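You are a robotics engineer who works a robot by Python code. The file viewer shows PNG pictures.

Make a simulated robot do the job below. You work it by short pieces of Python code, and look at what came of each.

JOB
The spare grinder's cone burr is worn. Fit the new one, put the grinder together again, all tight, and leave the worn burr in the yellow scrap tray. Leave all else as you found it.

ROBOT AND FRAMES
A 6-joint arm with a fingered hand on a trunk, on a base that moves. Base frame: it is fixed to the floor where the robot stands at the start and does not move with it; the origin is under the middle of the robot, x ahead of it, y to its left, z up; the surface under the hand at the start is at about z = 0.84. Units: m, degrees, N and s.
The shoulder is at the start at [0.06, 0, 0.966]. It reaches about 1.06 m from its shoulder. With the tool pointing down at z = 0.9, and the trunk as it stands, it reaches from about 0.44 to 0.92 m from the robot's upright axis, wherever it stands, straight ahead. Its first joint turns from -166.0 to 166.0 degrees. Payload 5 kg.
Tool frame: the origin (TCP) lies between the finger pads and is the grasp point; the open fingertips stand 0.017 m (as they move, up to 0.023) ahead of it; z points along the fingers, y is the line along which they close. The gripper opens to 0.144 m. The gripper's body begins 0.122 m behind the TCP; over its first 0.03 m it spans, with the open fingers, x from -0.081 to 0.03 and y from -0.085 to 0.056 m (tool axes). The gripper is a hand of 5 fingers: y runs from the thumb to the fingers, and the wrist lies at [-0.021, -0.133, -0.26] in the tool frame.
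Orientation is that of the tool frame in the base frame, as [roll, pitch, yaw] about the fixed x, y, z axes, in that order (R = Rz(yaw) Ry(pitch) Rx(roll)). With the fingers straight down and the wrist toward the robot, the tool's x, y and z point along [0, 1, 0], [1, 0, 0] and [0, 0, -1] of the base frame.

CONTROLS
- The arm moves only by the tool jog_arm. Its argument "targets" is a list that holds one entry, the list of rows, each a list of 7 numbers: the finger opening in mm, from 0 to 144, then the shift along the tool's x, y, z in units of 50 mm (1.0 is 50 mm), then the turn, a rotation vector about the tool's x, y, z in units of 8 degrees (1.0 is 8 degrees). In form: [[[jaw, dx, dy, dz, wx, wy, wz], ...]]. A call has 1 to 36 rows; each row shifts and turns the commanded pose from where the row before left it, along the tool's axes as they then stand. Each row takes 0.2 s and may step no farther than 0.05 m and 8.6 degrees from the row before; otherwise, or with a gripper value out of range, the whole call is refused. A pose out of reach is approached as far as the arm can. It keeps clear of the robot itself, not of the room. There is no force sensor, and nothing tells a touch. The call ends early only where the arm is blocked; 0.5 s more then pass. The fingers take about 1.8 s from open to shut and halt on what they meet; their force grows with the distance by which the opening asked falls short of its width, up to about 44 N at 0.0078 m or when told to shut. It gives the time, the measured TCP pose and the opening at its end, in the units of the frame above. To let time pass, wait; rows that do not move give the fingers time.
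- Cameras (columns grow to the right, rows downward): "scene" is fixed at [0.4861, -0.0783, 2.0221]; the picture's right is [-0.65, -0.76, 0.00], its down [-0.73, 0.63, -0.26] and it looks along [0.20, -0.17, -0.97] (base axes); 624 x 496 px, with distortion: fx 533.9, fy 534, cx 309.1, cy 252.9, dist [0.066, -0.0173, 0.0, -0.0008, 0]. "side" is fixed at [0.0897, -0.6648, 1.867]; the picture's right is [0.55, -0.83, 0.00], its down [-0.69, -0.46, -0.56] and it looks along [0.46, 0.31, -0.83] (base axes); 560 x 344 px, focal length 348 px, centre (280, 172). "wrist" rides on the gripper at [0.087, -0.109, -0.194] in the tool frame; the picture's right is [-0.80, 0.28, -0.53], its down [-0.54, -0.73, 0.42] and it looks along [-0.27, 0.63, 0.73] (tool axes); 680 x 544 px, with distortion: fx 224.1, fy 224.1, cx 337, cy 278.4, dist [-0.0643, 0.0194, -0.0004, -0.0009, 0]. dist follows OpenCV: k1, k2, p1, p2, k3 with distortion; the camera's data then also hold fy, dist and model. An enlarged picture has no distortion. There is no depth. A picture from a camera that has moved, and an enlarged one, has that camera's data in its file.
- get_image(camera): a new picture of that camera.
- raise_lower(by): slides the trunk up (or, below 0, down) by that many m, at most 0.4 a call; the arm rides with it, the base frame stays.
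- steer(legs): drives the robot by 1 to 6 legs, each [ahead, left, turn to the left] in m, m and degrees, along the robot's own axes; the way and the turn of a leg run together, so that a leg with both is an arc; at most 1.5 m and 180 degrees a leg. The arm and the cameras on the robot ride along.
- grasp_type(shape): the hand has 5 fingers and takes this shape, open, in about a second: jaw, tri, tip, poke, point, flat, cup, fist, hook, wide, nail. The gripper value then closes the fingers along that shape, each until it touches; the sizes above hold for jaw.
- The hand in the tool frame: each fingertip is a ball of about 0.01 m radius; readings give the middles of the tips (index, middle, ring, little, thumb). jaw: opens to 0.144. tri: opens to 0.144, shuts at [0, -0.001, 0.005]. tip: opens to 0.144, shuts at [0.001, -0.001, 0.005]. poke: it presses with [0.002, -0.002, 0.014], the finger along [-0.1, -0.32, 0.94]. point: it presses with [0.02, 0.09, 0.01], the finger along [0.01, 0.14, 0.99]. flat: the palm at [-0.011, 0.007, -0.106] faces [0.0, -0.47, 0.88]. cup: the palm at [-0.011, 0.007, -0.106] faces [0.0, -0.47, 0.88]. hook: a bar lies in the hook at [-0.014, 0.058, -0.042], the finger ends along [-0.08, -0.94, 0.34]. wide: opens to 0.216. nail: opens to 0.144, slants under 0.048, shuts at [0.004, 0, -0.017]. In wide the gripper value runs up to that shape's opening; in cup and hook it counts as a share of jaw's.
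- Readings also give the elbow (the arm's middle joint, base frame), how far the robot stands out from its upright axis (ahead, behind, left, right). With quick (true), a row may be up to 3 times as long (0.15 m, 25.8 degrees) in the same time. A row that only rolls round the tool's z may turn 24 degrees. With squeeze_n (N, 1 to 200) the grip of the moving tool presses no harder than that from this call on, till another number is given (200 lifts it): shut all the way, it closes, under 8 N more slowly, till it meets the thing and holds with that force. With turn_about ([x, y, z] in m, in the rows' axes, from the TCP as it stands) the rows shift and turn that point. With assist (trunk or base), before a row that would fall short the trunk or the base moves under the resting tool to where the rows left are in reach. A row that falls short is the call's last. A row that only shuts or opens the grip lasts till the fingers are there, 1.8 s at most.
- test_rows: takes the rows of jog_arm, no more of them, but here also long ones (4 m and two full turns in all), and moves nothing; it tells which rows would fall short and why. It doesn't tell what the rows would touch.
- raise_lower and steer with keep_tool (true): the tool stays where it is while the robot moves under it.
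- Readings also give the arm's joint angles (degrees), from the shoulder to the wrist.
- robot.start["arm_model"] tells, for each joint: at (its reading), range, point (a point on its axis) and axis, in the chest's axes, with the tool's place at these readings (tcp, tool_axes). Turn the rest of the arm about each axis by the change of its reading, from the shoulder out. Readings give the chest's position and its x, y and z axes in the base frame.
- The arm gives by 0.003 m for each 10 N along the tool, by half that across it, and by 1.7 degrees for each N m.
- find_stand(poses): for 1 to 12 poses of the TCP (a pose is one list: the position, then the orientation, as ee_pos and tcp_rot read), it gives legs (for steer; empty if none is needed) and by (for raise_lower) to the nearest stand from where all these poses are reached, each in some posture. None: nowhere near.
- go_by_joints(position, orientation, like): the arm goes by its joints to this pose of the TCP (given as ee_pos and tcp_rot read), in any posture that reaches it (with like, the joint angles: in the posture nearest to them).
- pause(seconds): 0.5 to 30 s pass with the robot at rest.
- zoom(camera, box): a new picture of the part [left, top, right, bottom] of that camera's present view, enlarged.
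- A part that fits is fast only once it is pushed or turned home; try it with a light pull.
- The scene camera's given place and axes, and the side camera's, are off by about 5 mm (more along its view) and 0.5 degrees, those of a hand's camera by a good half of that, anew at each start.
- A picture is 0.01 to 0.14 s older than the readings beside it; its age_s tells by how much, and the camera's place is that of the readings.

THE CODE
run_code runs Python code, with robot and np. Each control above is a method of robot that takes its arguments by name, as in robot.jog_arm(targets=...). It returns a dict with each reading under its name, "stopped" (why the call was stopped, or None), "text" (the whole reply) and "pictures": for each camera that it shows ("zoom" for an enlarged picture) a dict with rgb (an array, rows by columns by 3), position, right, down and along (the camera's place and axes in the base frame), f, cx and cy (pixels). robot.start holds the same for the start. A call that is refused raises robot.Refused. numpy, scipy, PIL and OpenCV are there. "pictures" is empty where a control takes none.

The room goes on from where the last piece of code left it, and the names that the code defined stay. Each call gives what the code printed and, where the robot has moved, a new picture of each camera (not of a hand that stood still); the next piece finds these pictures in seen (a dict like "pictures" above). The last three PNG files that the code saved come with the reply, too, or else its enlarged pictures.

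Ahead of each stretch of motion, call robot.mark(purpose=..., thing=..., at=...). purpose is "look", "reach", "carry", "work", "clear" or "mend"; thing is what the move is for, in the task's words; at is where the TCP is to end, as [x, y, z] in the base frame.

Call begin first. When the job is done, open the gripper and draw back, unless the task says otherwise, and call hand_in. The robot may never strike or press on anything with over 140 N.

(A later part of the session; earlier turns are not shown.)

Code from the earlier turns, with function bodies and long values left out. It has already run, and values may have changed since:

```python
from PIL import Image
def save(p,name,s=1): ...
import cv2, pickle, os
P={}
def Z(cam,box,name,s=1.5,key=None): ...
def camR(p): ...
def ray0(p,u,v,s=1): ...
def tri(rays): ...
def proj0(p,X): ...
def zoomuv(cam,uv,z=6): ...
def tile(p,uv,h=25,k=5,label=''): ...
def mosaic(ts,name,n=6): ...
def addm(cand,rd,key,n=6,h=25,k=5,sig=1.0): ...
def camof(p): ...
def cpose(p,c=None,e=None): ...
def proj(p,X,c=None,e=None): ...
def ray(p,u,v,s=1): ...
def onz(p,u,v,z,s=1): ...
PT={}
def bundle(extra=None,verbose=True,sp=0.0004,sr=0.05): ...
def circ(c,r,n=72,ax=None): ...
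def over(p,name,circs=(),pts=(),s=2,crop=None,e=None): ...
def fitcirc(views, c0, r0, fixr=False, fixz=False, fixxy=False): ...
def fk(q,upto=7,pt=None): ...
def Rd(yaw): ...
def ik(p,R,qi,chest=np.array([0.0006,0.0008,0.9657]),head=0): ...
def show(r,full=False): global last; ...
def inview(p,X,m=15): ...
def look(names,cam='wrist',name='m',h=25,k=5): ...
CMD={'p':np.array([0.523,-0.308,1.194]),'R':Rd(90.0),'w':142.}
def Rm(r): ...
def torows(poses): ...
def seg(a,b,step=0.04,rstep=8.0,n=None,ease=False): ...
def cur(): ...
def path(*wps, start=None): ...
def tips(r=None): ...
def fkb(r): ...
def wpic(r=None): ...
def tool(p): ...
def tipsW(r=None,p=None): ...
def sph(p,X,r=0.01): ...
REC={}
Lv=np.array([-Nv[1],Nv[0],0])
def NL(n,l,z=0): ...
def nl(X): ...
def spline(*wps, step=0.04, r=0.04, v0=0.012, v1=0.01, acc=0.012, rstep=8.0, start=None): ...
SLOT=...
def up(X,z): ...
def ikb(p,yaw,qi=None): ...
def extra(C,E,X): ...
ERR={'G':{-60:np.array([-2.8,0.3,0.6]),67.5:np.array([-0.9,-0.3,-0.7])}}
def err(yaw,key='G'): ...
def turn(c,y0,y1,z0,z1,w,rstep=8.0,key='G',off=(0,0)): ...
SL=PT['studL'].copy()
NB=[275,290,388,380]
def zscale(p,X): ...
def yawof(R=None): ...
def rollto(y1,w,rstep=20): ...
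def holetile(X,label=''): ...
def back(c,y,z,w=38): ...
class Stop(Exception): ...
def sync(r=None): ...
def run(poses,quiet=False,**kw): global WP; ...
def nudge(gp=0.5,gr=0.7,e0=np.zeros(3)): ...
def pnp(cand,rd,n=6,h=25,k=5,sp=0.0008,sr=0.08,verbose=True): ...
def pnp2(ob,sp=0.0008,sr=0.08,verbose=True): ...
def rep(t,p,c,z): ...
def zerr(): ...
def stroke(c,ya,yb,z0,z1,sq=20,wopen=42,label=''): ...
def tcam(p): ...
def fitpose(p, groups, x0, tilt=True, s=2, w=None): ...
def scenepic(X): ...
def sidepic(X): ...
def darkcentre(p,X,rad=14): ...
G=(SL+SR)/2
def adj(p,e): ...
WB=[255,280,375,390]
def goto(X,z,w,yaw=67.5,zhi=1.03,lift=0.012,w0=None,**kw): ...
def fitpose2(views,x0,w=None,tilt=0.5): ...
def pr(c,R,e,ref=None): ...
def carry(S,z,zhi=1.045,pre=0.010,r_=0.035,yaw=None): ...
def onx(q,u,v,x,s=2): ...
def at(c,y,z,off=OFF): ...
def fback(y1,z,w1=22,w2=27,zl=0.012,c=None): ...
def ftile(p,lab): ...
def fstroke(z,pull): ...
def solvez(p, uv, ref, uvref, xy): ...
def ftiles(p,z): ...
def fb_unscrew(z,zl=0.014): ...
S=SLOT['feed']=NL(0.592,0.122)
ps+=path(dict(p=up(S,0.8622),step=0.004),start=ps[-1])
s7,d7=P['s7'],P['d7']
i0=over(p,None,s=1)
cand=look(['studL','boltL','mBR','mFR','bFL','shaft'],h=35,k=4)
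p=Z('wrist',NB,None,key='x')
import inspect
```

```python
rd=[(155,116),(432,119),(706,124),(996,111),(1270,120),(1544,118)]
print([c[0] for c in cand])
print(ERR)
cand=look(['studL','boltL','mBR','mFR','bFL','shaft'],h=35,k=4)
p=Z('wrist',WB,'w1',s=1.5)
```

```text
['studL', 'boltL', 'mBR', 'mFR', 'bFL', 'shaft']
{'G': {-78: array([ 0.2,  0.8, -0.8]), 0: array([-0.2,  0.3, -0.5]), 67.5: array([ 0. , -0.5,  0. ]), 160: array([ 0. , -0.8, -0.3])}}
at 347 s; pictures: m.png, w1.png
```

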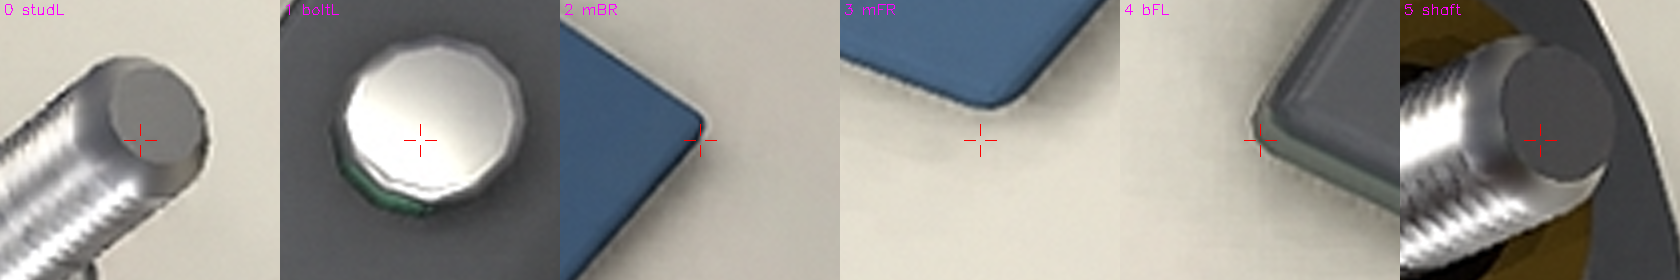

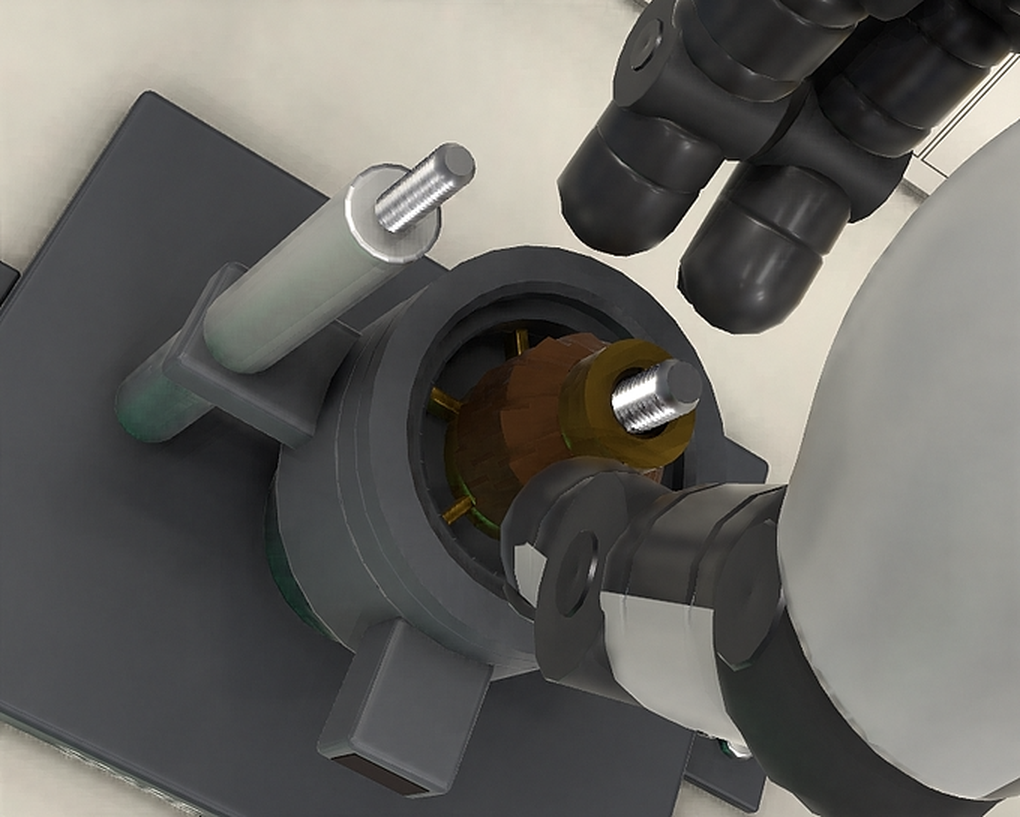

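```python
rd=[(155,116),(432,119),(706,124),(996,111),(1270,120),(1558,110)]
e,tp,tR=pnp(cand,rd,h=35,k=4)
print(last['text'])
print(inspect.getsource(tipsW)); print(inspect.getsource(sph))
over(P['w1'],'o',circs=[(up(G,0.9457),0.0095),(up(G,0.9377),0.0095),(up(G,0.9295),0.015),(up(G,0.921),0.032),(up(SL,0.956),0.007)],e=e,s=1.5)
print(REC)
```

```text
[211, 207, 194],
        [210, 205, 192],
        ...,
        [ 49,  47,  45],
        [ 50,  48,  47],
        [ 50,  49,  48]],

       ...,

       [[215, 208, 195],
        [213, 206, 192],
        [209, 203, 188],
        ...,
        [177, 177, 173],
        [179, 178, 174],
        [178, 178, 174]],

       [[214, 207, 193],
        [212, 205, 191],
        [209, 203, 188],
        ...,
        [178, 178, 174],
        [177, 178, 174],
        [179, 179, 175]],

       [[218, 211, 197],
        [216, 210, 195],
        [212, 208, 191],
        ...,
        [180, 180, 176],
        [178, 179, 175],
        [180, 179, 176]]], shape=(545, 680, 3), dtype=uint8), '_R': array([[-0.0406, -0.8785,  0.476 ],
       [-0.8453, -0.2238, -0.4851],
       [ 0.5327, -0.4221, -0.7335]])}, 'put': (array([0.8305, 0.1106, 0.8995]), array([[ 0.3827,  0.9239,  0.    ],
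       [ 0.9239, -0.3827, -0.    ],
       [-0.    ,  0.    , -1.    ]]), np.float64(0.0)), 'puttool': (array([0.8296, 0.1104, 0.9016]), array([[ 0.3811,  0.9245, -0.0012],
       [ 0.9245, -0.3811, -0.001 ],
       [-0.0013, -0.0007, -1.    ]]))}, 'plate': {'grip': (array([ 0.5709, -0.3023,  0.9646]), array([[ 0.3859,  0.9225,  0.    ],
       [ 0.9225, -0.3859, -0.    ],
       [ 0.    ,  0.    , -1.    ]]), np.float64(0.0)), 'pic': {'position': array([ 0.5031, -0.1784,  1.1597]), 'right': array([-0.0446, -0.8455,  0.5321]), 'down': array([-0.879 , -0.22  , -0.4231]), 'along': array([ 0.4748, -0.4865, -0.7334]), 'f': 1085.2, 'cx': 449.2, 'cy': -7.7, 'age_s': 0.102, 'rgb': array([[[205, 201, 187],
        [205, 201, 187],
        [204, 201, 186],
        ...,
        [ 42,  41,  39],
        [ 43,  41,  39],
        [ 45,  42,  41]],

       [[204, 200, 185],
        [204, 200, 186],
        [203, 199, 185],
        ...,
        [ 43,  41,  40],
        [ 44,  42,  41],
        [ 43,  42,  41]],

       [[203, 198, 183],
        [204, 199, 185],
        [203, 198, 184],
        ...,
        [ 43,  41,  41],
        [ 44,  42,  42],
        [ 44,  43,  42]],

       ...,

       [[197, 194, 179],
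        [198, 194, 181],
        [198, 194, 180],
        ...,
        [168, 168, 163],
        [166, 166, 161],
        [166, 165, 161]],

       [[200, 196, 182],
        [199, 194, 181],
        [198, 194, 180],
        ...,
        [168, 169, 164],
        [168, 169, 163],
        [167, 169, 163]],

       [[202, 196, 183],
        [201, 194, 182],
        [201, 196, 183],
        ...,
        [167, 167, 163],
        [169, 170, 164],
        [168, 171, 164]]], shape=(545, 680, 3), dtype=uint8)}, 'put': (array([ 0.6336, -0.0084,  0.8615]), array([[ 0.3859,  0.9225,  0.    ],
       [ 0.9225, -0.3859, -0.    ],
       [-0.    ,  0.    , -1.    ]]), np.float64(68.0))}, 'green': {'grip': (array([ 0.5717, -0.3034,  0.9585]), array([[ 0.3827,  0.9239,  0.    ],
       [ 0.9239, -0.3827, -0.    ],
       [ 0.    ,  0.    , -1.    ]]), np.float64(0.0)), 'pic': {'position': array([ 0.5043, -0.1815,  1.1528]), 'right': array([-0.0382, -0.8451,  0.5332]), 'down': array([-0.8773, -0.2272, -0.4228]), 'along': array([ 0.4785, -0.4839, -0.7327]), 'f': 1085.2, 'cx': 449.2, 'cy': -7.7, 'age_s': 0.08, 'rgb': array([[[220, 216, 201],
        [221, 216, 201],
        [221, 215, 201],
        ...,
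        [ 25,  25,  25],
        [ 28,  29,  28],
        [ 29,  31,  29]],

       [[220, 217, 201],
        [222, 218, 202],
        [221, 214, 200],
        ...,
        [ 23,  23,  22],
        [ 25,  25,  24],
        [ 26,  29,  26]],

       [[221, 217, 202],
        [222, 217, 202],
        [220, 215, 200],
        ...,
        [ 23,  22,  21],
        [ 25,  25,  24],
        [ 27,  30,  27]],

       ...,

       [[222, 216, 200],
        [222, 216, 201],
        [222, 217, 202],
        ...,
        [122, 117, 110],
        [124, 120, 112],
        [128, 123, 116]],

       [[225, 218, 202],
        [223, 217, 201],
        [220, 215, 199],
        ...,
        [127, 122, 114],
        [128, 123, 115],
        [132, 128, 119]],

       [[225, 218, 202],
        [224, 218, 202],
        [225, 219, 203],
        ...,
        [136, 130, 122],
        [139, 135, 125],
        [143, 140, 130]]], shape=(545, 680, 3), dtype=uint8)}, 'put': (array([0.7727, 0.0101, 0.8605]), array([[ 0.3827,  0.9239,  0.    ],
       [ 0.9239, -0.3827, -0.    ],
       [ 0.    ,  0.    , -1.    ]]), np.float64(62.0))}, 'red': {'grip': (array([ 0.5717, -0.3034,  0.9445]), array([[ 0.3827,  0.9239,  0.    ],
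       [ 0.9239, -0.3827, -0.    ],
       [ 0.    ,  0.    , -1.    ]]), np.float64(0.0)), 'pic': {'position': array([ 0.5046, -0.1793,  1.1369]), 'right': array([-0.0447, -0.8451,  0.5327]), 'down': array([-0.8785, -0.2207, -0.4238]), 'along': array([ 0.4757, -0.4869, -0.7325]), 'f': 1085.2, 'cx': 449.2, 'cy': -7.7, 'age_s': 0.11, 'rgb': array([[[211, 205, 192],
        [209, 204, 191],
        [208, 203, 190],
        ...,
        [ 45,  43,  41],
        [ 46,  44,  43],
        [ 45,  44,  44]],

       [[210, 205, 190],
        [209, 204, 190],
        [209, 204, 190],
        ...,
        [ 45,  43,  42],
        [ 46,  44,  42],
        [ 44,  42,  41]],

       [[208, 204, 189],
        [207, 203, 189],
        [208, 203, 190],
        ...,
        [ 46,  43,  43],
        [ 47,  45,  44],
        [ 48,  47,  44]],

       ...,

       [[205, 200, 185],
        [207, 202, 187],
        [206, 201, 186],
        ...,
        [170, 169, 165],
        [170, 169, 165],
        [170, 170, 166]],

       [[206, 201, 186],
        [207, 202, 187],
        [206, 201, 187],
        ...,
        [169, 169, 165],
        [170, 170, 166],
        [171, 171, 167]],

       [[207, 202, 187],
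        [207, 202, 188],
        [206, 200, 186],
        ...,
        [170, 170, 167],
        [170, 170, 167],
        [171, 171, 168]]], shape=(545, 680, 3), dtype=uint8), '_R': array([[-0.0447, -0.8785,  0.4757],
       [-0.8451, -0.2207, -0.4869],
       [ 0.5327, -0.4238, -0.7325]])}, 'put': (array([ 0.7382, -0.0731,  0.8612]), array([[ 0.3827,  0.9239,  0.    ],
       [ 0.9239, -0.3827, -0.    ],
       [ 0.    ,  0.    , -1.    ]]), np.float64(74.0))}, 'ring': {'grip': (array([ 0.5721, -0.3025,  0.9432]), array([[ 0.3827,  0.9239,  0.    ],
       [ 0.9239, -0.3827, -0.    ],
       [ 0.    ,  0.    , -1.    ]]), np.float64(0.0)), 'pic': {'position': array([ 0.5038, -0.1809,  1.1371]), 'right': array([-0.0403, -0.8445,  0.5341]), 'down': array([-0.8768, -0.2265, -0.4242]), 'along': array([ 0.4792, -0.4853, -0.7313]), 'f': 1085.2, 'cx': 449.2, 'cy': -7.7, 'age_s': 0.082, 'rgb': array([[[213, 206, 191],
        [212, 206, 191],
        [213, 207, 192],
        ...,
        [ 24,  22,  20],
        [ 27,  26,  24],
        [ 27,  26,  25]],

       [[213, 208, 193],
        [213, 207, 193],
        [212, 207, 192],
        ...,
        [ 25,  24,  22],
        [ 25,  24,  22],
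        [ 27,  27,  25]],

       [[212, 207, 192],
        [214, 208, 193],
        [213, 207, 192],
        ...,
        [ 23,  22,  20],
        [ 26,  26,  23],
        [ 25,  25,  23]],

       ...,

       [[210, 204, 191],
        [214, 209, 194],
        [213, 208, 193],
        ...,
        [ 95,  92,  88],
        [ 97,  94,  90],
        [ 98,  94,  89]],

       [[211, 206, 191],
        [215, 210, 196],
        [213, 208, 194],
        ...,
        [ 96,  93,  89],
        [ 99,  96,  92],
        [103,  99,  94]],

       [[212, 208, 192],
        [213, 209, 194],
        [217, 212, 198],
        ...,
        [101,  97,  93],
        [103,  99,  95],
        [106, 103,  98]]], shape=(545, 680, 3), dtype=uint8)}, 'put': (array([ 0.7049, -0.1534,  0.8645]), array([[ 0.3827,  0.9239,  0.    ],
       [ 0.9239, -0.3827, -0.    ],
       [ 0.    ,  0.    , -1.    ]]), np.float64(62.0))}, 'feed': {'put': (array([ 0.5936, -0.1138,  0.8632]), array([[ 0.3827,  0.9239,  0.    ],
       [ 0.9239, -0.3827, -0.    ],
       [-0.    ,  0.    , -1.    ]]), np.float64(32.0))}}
at 347 s; pictures: o.png
```

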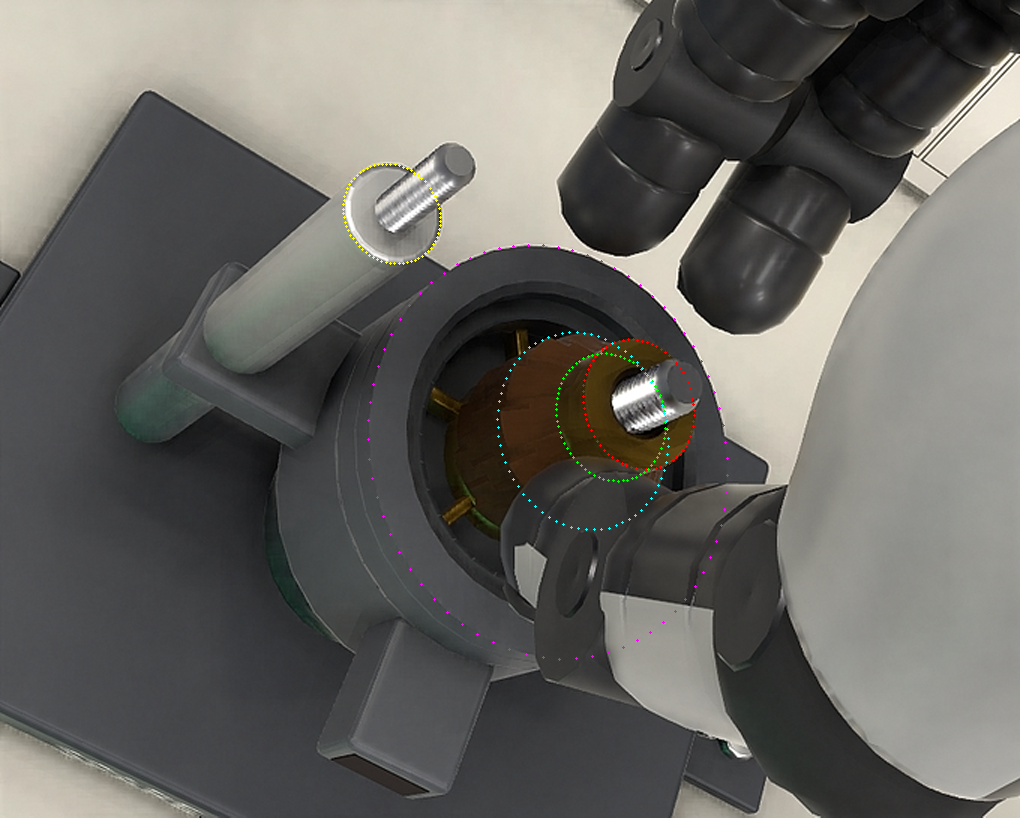

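```python
e,tp,tR=pnp(cand,rd,h=35,k=4)
print(last['text'][:1500])
for k in REC:
    print(k,{kk:(np.round(v[0],4),round(float(v[2]),1) if len(v)>2 else None) for kk,v in REC[k].items() if isinstance(v,tuple)})
```

```text
pnp res 1.53 e [-0.81  0.31 -0.72] [-0.    0.03 -0.02] tool [ 0.5759 -0.3017  0.9551] err [ 3.    1.16 -0.91] [-0.03 -0.03  0.44]
time_s: 347.0
ee_pos: [0.5745, -0.3026, 0.9551]
tcp_rot: [-179.9, -0.1, 68.0]
grip_width: 0.0304
shape: tri
fingertips: [[0.0116, 0.025, 0.0057], [-0.0119, 0.025, 0.0059], [-0.035, -0.0098, -0.0795], [-0.051, -0.0122, -0.0876], [-0.0001, -0.0267, 0.0042]]
joint angles: [47.0, -4.1, 0.0, 114.3, 12.8, 44.2, -51.4]
elbow: [0.1715, 0.019, 1.3223]
joints allow a turn about the tool's z of: [10.0, -100.0]
trunk travel left (down, up): [-0.375, 0.215]
robot x, y, heading: [0.1025, 0.031, 0.1]
stands out: [0.546, 0.319, 0.319, 0.427]
chest position: [0.1037, 0.0286, 0.9663]
chest axes: [[1.0, 0.0012, -0.0004], [-0.0012, 1.0, 0.0004], [0.0004, -0.0004, 1.0]]
hopper {'grip': (array([ 0.5706, -0.3034,  1.018 ]), 0.0), 'tool': (array([ 0.5697, -0.3038,  1.017 ]), None), 'put': (array([0.8305, 0.1106, 0.8995]), 0.0), 'puttool': (array([0.8296, 0.1104, 0.9016]), None)}
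plate {'grip': (array([ 0.5709, -0.3023,  0.9646]), 0.0), 'put': (array([ 0.6336, -0.0084,  0.8615]), 68.0)}
green {'grip': (array([ 0.5717, -0.3034,  0.9585]), 0.0), 'put': (array([0.7727, 0.0101, 0.8605]), 62.0)}
red {'grip': (array([ 0.5717, -0.3034,  0.9445]), 0.0), 'put': (array([ 0.7382, -0.0731,  0.8612]), 74.0)}
ring {'grip': (array([ 0.5721, -0.3025,  0.9432]), 0.0), 'put': (array([ 0.7049, -0.1534,  0.8645]), 62.0)}
feed {'put': (array([ 0.5936, -0.1138,  0.8632]), 32.0)}
at 347 s; pictures: none, as the robot has not moved
```

```python
robot.mark(purpose='reach',thing='brass spacer',at=[0.5728,-0.3034,0.9492])
tgt=np.array([0.5728,-0.3034,0.9492]); E=np.array([0.0026,0.0009,-0.0008])
ps=path(dict(p=tgt-E,yaw=67.1,step=0.004))
run(ps)
cand=look(['studL','boltL','mBR','mFR','bFL','shaft'],h=35,k=4)
p=Z('wrist',WB,'w1',s=1.5)
```

```text
t 347.7 pos [0.5746, -0.3035, 0.9501] rot [-180.0, -0.2, 67.4] w 0.0304 stop None
   ee err [4.4 0.8 0.1] cam err [ 1.7  1.4 -0.5] deg [-0.06 -0.04  0.24] q [47.4, -4.1, 0.0, 115.2, 13.5, 43.2, -51.6] chest [0.1036, 0.0286, 0.9663]
tips [[11.6, 25.0, 5.7], [-11.9, 25.0, 5.9], [-0.1, -26.7, 4.2]]
at 348 s; pictures: scene, wrist, side, m.png, w1.png
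```

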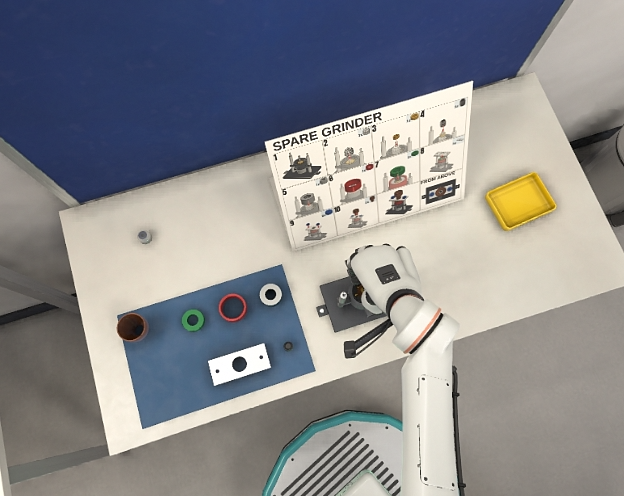

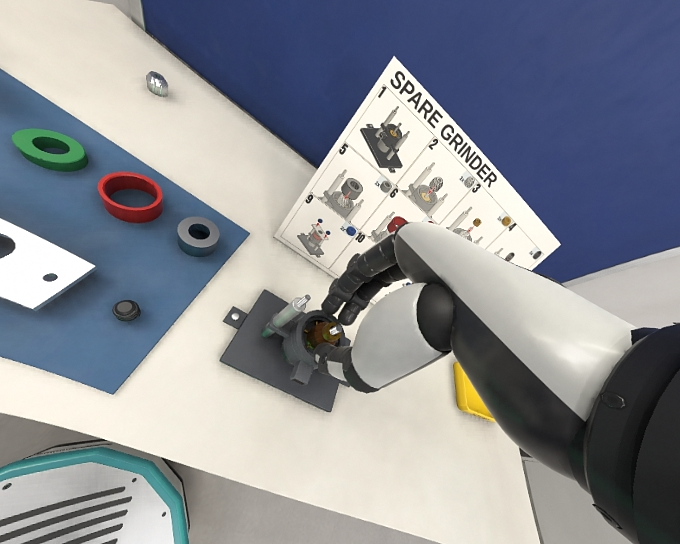

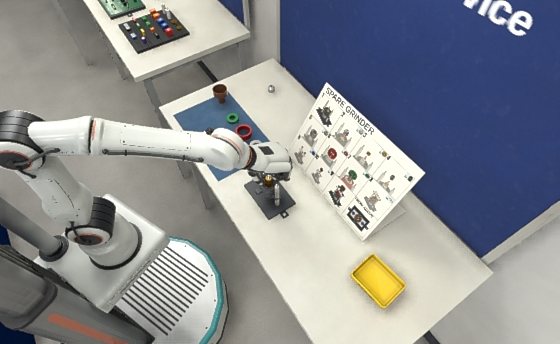

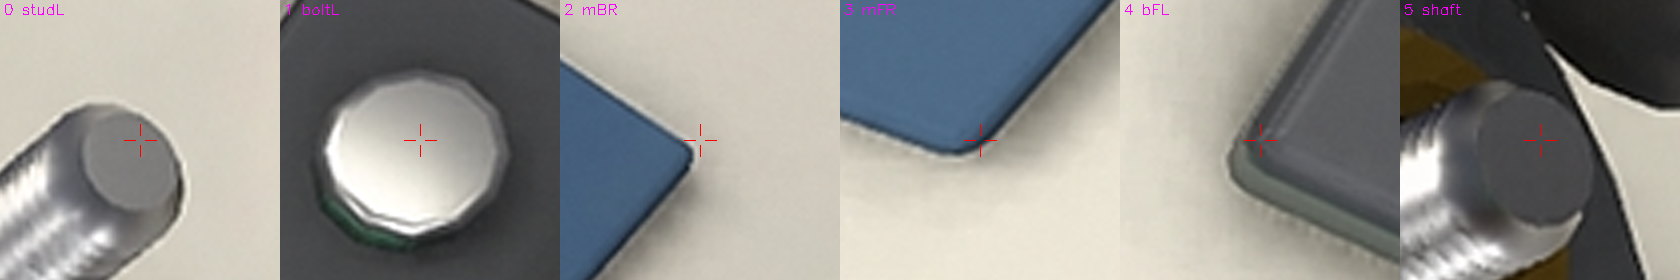

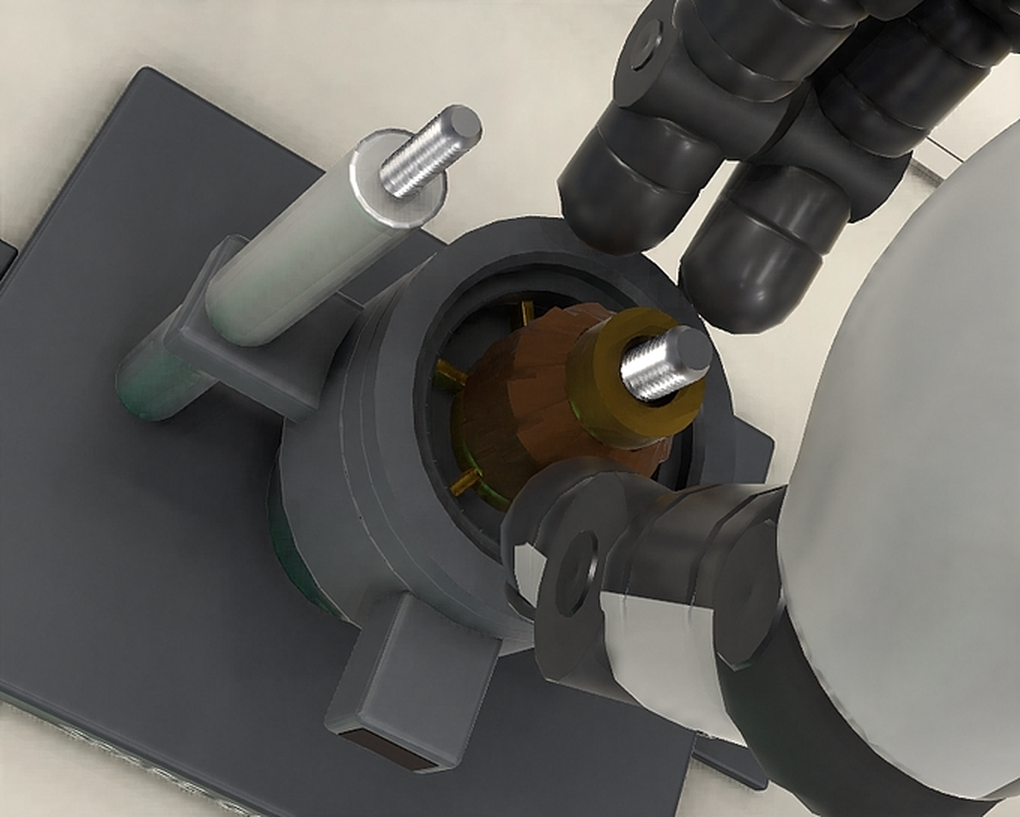

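```python
rd=[(129,160),(418,150),(693,157),(962,157),(1245,156),(1535,157)]
e,tp,tR=pnp(cand,rd,h=35,k=4)
robot.mark(purpose='reach',thing='brass spacer',at=[0.5728,-0.3034,0.9492])
run(path(dict(w=0,n=1)),squeeze_n=9)
p=Z('wrist',NB,'w1',s=1.5); Z('side',[235,150,305,200],'d1',s=1.5)
```

```text
pnp res 2.08 e [ 0.45 -0.22  0.27] [-0.03 -0.04  0.05] tool [ 0.5726 -0.3032  0.9498] err [ 2.42  1.14 -0.15] [-0.09 -0.08  0.29]
t 349.0 pos [0.5745, -0.3031, 0.9501] rot [-180.0, -0.1, 67.4] w 0.0131 stop None
   ee err [4.3 1.2 0.1] cam err [ 1.6  1.7 -0.5] deg [-0.09 -0.01  0.26] q [47.4, -4.2, 0.0, 115.2, 13.5, 43.2, -51.5] chest [0.1036, 0.0286, 0.9663]
tips [[11.5, 12.9, 5.1], [-12.0, 15.5, 5.5], [0.0, -17.9, 4.1]]
at 349 s; pictures: scene, wrist, side, w1.png, d1.png
```

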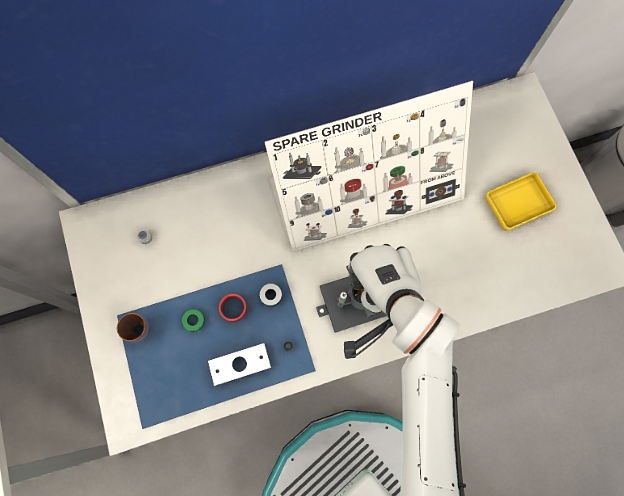

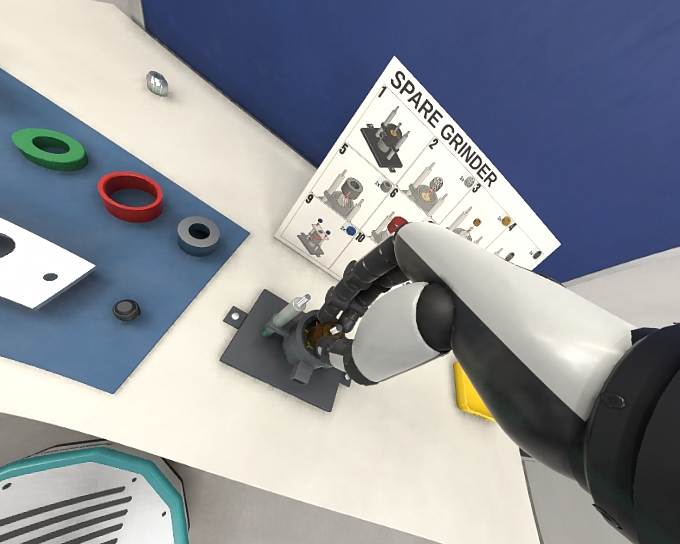

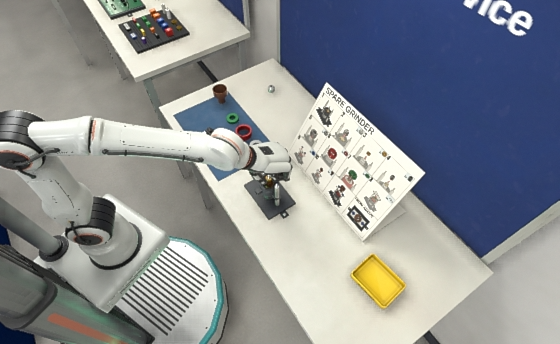

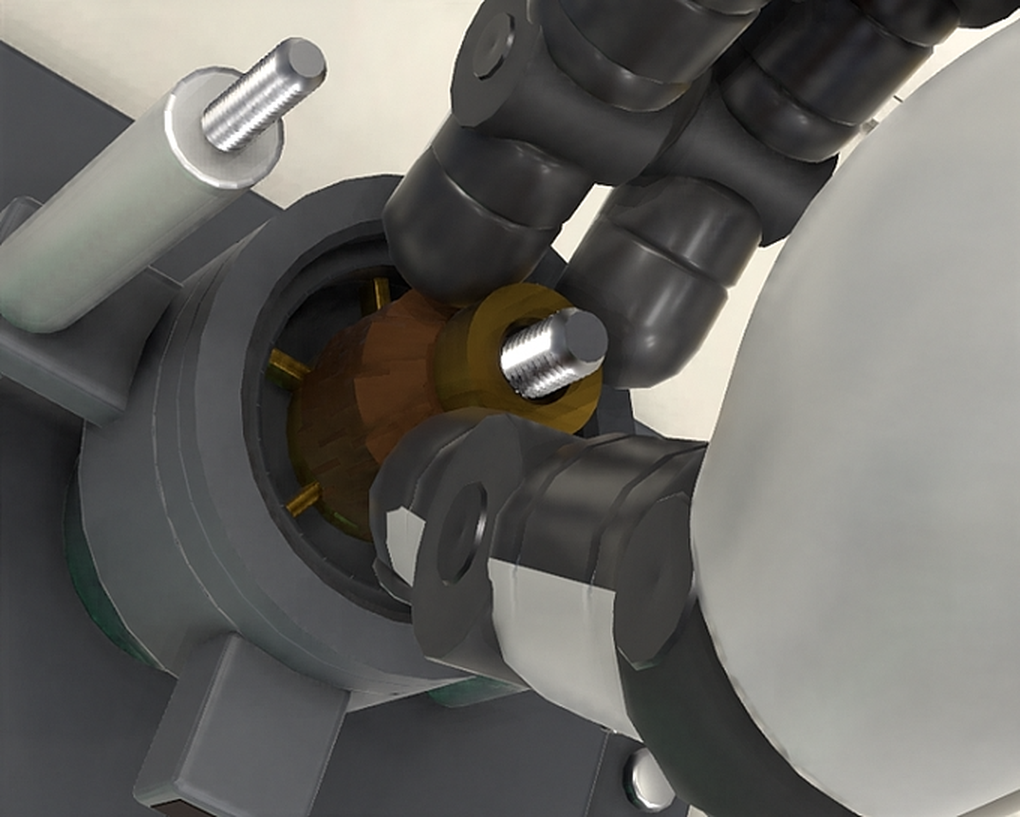

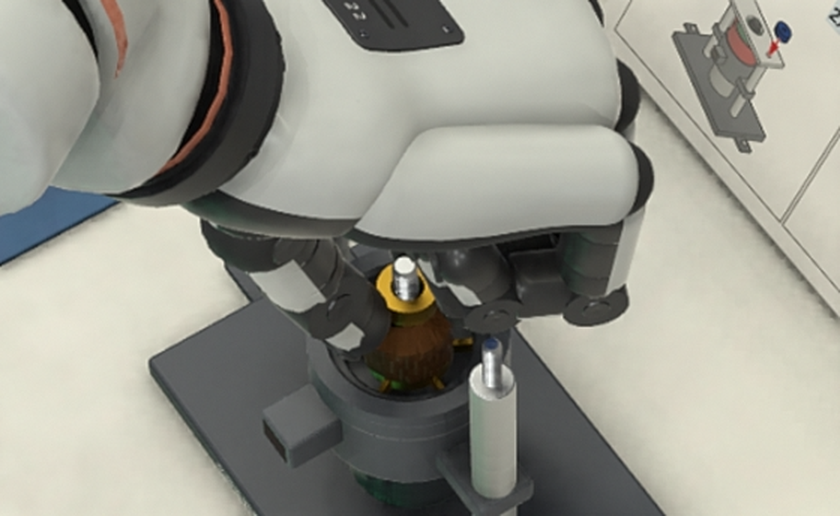

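```python
REC['spacer']={'grip':cur(),'tool':(tp,tR),'pic':P['w1']}
robot.mark(purpose='carry',thing='brass spacer',at=[0.5728,-0.3034,0.9612])
run(path(dict(p=CMD['p']+[0,0,0.012],step=0.004)))
p=Z('wrist',NB,'w1',s=1.5); Z('side',[235,150,305,200],'d1',s=1.5)
```

```text
t 350.1 pos [0.5714, -0.3032, 0.9623] rot [-180.0, -0.1, 67.4] w 0.0115 stop None
   ee err [1.2 1.1 0.3] cam err [1.2 0.8 1.1] deg [-0.09 -0.05  0.3 ] q [47.4, -4.8, 0.0, 114.1, 12.1, 45.0, -50.9] chest [0.1036, 0.0286, 0.9663]
tips [[13.8, 12.6, 4.8], [-11.4, 13.5, 5.3], [0.2, -17.4, 3.5]]
at 350 s; pictures: scene, wrist, side, w1.png, d1.png
```

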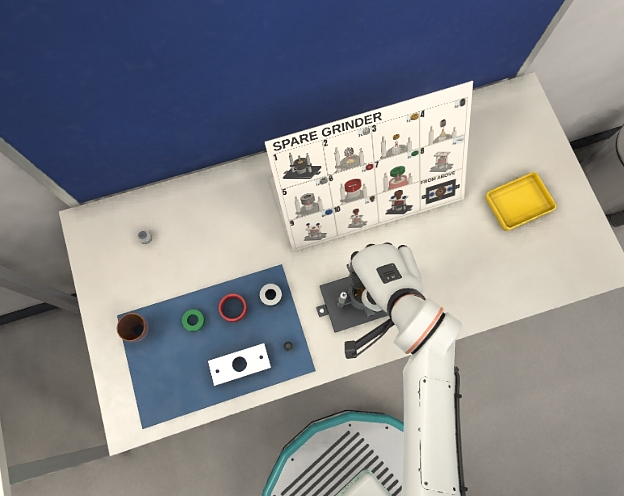

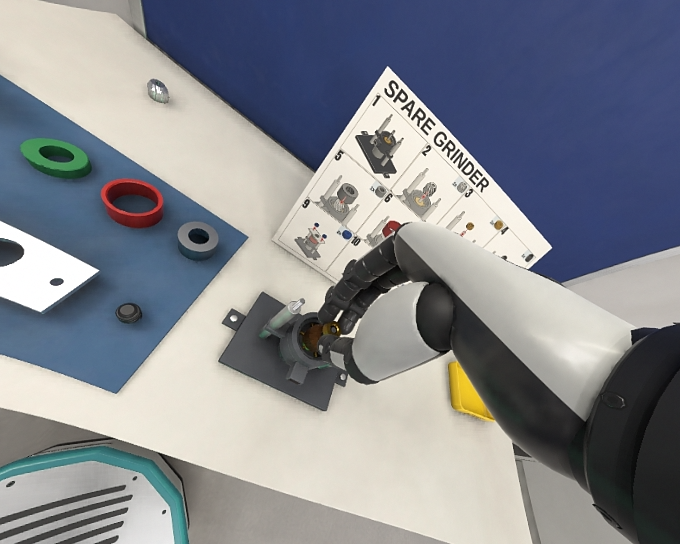

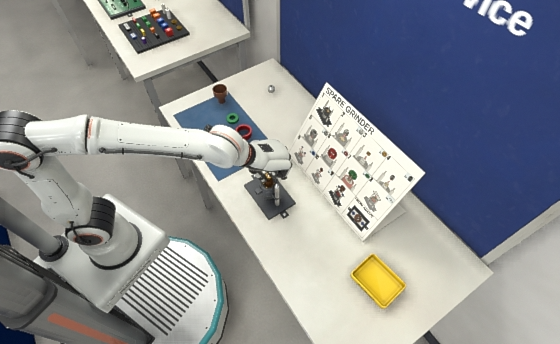

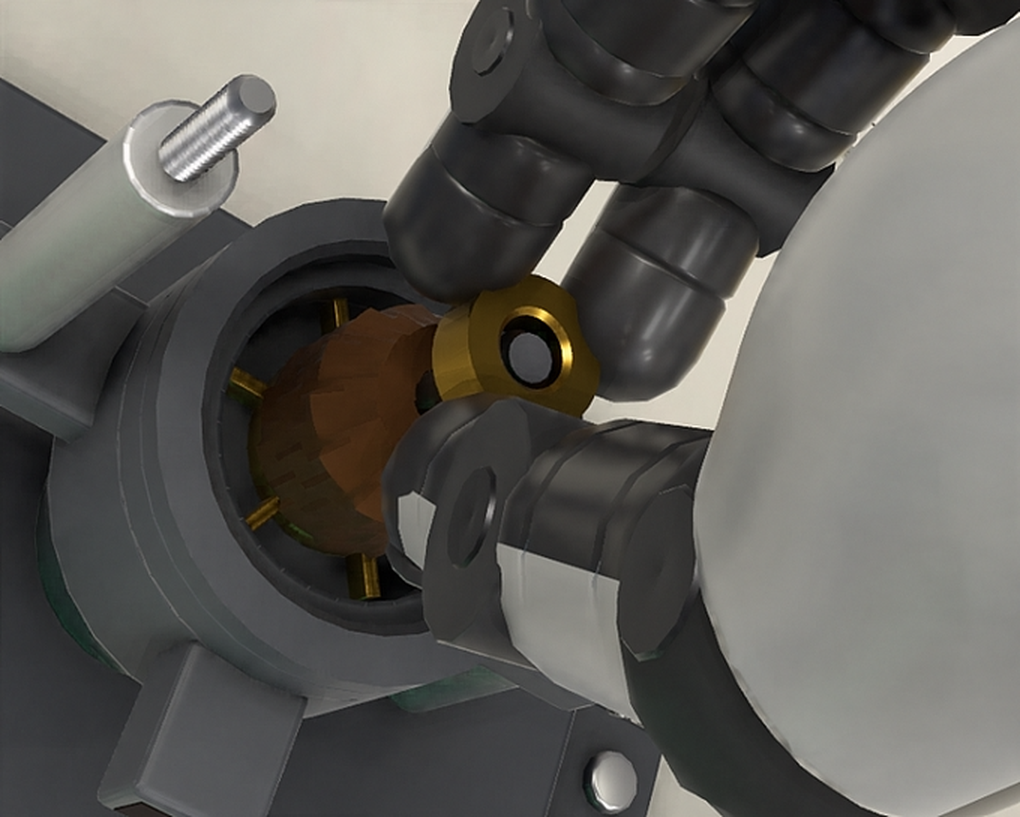

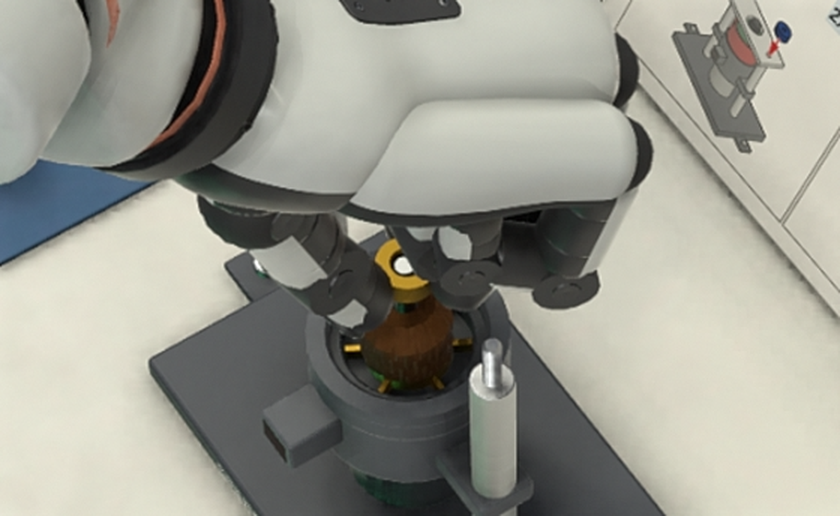

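```python
robot.mark(purpose='carry',thing='brass spacer',at=[0.591,-0.259,0.969])
E=np.array([0.0012,0.0009,0.0004])
S1=up(SL,0.992)-Rd(67.5)@[0.0,-0.0003,0]-E
ps=path(dict(p=CMD['p']+[0,0,0.012],step=0.005))
ps+=spline((up(CMD['p'],1.005),),(up(S1,1.005),),(S1,),start=ps[-1],r=0.012,step=0.02,v0=0.008,v1=0.005,acc=0.006)
run(ps)
p=Z('wrist',NB,'w1',s=1.5); Z('side',[235,140,305,190],'d1',s=1.5)
cand=look(['boltL','mBR','mFR','bFL','shaft','studL'],h=35,k=4)
```

```text
t 352.4 pos [0.5909, -0.2591, 0.9911] rot [-179.9, -0.1, 67.4] w 0.0105 stop None
   ee err [ 1.4  0.5 -0.5] cam err [ 3.3  0.4 -0.6] deg [ 0.01 -0.11  0.32] q [41.0, -8.4, 0.0, 113.4, 4.5, 47.3, -40.2] chest [0.1037, 0.0287, 0.9663]
tips [[11.8, 13.0, 5.2], [-11.4, 13.5, 5.3], [0.2, -17.4, 3.5]]
at 352 s; pictures: scene, wrist, side, w1.png, d1.png, m.png
```

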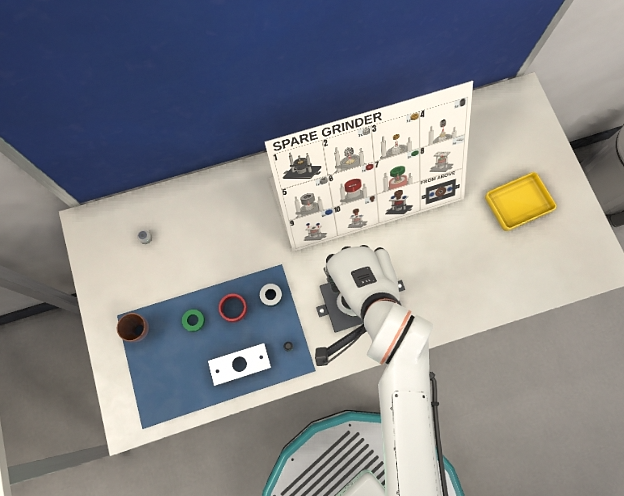

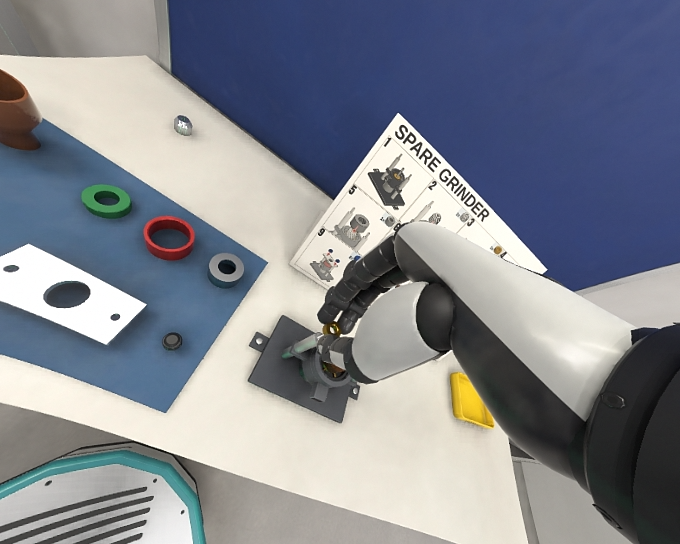

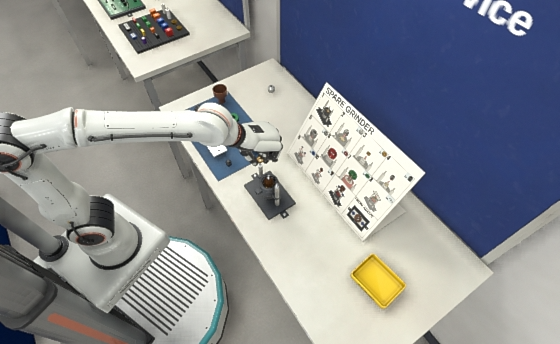

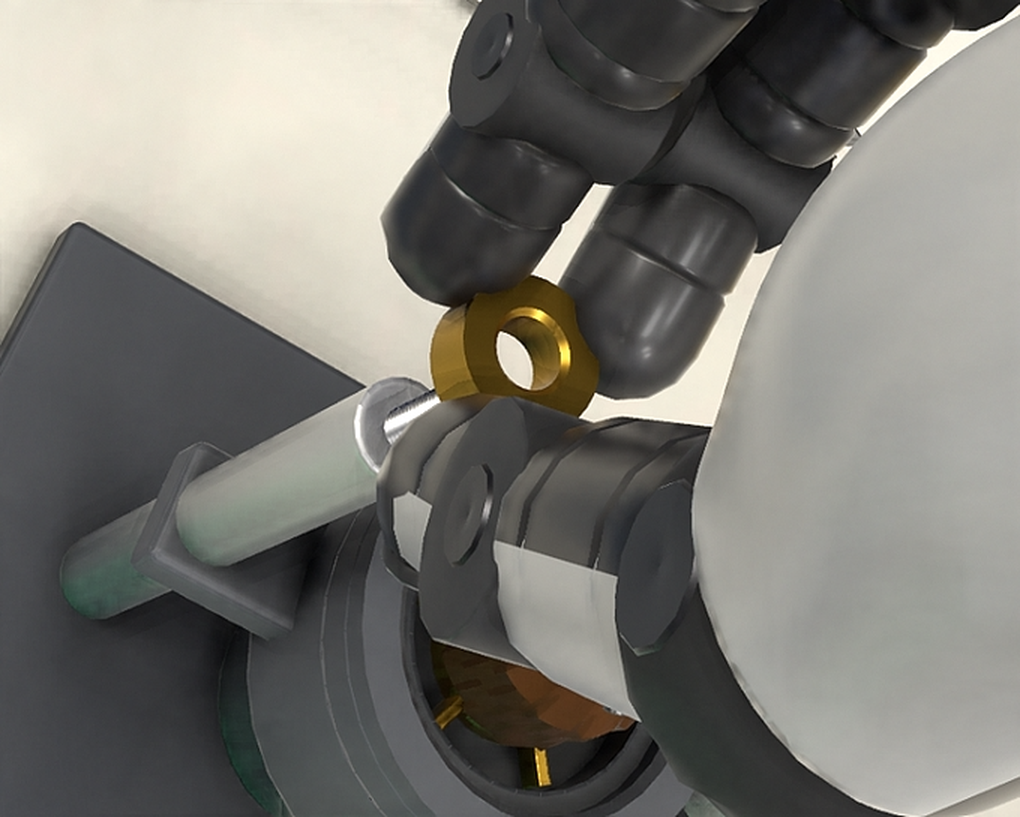

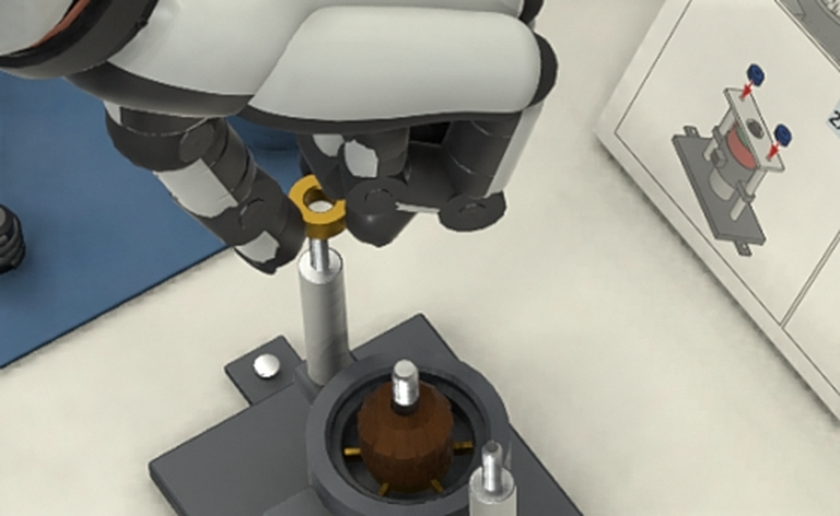

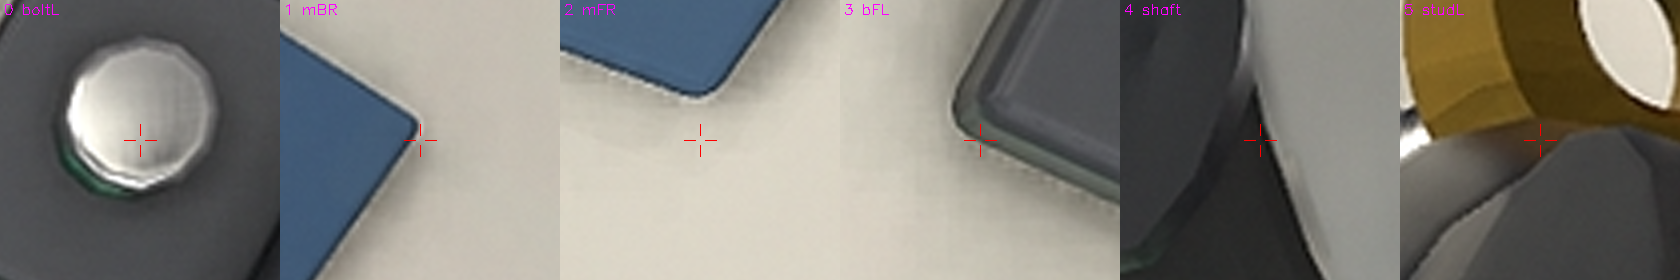

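```python
e,tp,tR=pnp(cand,[(143,113),(419,127),(703,102),(973,103),None,None],h=35,k=4)
p=P['w1']; im=cv2.resize(p['rgb'][170:310,240:420],None,fx=6,fy=6,interpolation=cv2.INTER_CUBIC)
Image.fromarray((255*(im/255.)**0.7).astype('uint8')).save('c.png')
```

```text
pnp res 2.24 e [-1.55 -0.22  0.19] [-0.02  0.02  0.02] tool [ 0.5913 -0.2595  0.9912] err [ 1.78  0.12 -0.38] [-0.01 -0.1   0.34]
at 352 s; pictures: c.png
```

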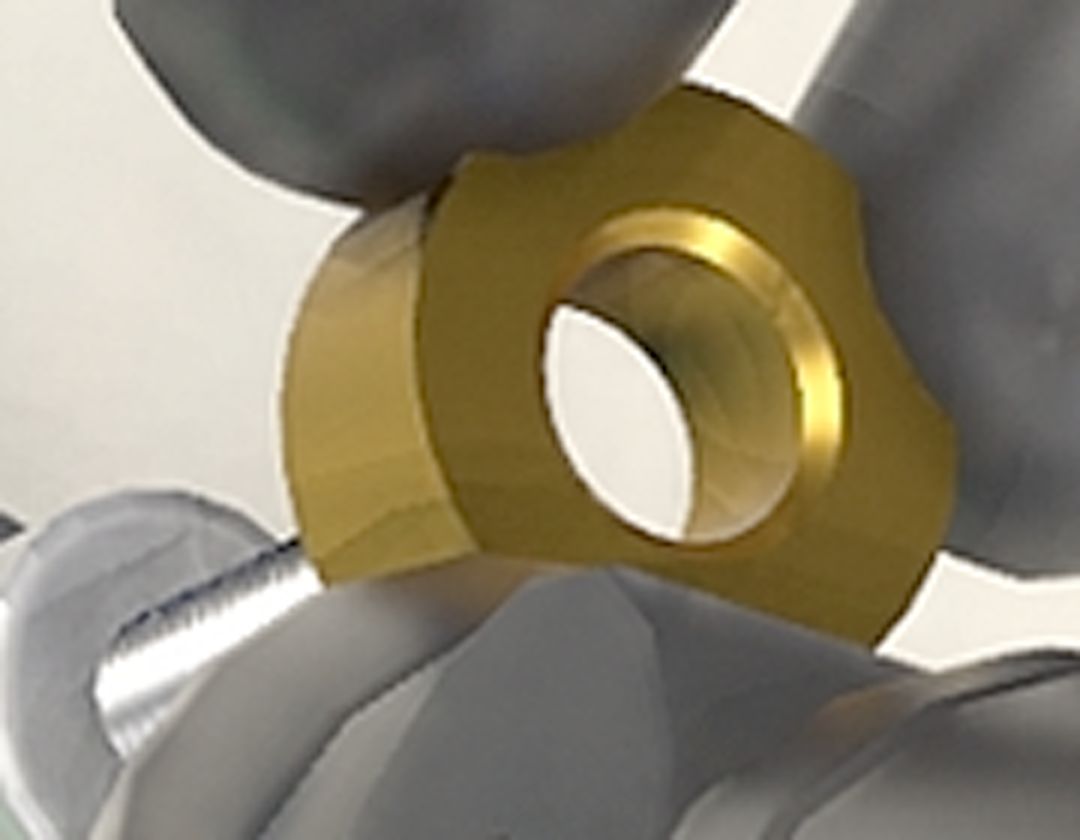

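```python
cv=lambda L:[((u+.5)/6-.5+240,(v+.5)/6-.5+170) for u,v in L]
grp=[(0.0095,0,cv([(417,330),(425,430),(450,510),(478,555),(430,220),(690,82),(770,112),(830,160),(955,470),(945,550),(910,615),(880,648)])),
     (0.0095,-0.008,cv([(282,400),(290,330),(320,255),(290,490),(320,575)]))]
pa=adj(P['w1'],e)
c,R,res=fitpose2([(pa,1,grp)],tp+[0,0,-0.004],w=[0.02,0.02,0.002])
print(c,R[:,2],res,np.degrees(np.arccos(R[2,2])))
print('bottom',c-0.008*R[:,2],'SL',SL,'tool frame',tR.T@(c-tp))
over(pa,'o',circs=[(c,0.0095,R),(c-0.008*R[:,2],0.0095,R),(c,0.005,R),(c-0.0007*R[:,2],0.0043,R),(c-0.0073*R[:,2],0.0043,R),(up(SL,0.9765),0.003),(up(SL,0.956),0.007)],s=5,crop=[1150,800,2150,1650])
d=P['d1']; over(d,'o2',circs=[(c,0.0095,R),(c-0.008*R[:,2],0.0095,R),(up(SL,0.9765),0.003),(up(SL,0.956),0.007)],s=6,crop=[950,500,1650,1250])
```

```text
[ 0.5924 -0.2599  0.9872] [ 0.0163 -0.0016  0.9999] 0.15962451153667992 0.9357043275162595
bottom [ 0.5923 -0.2598  0.9792] SL [ 0.5904 -0.2586  0.9765] tool frame [0.0001 0.0012 0.004 ]
at 352 s; pictures: o.png, o2.png
```

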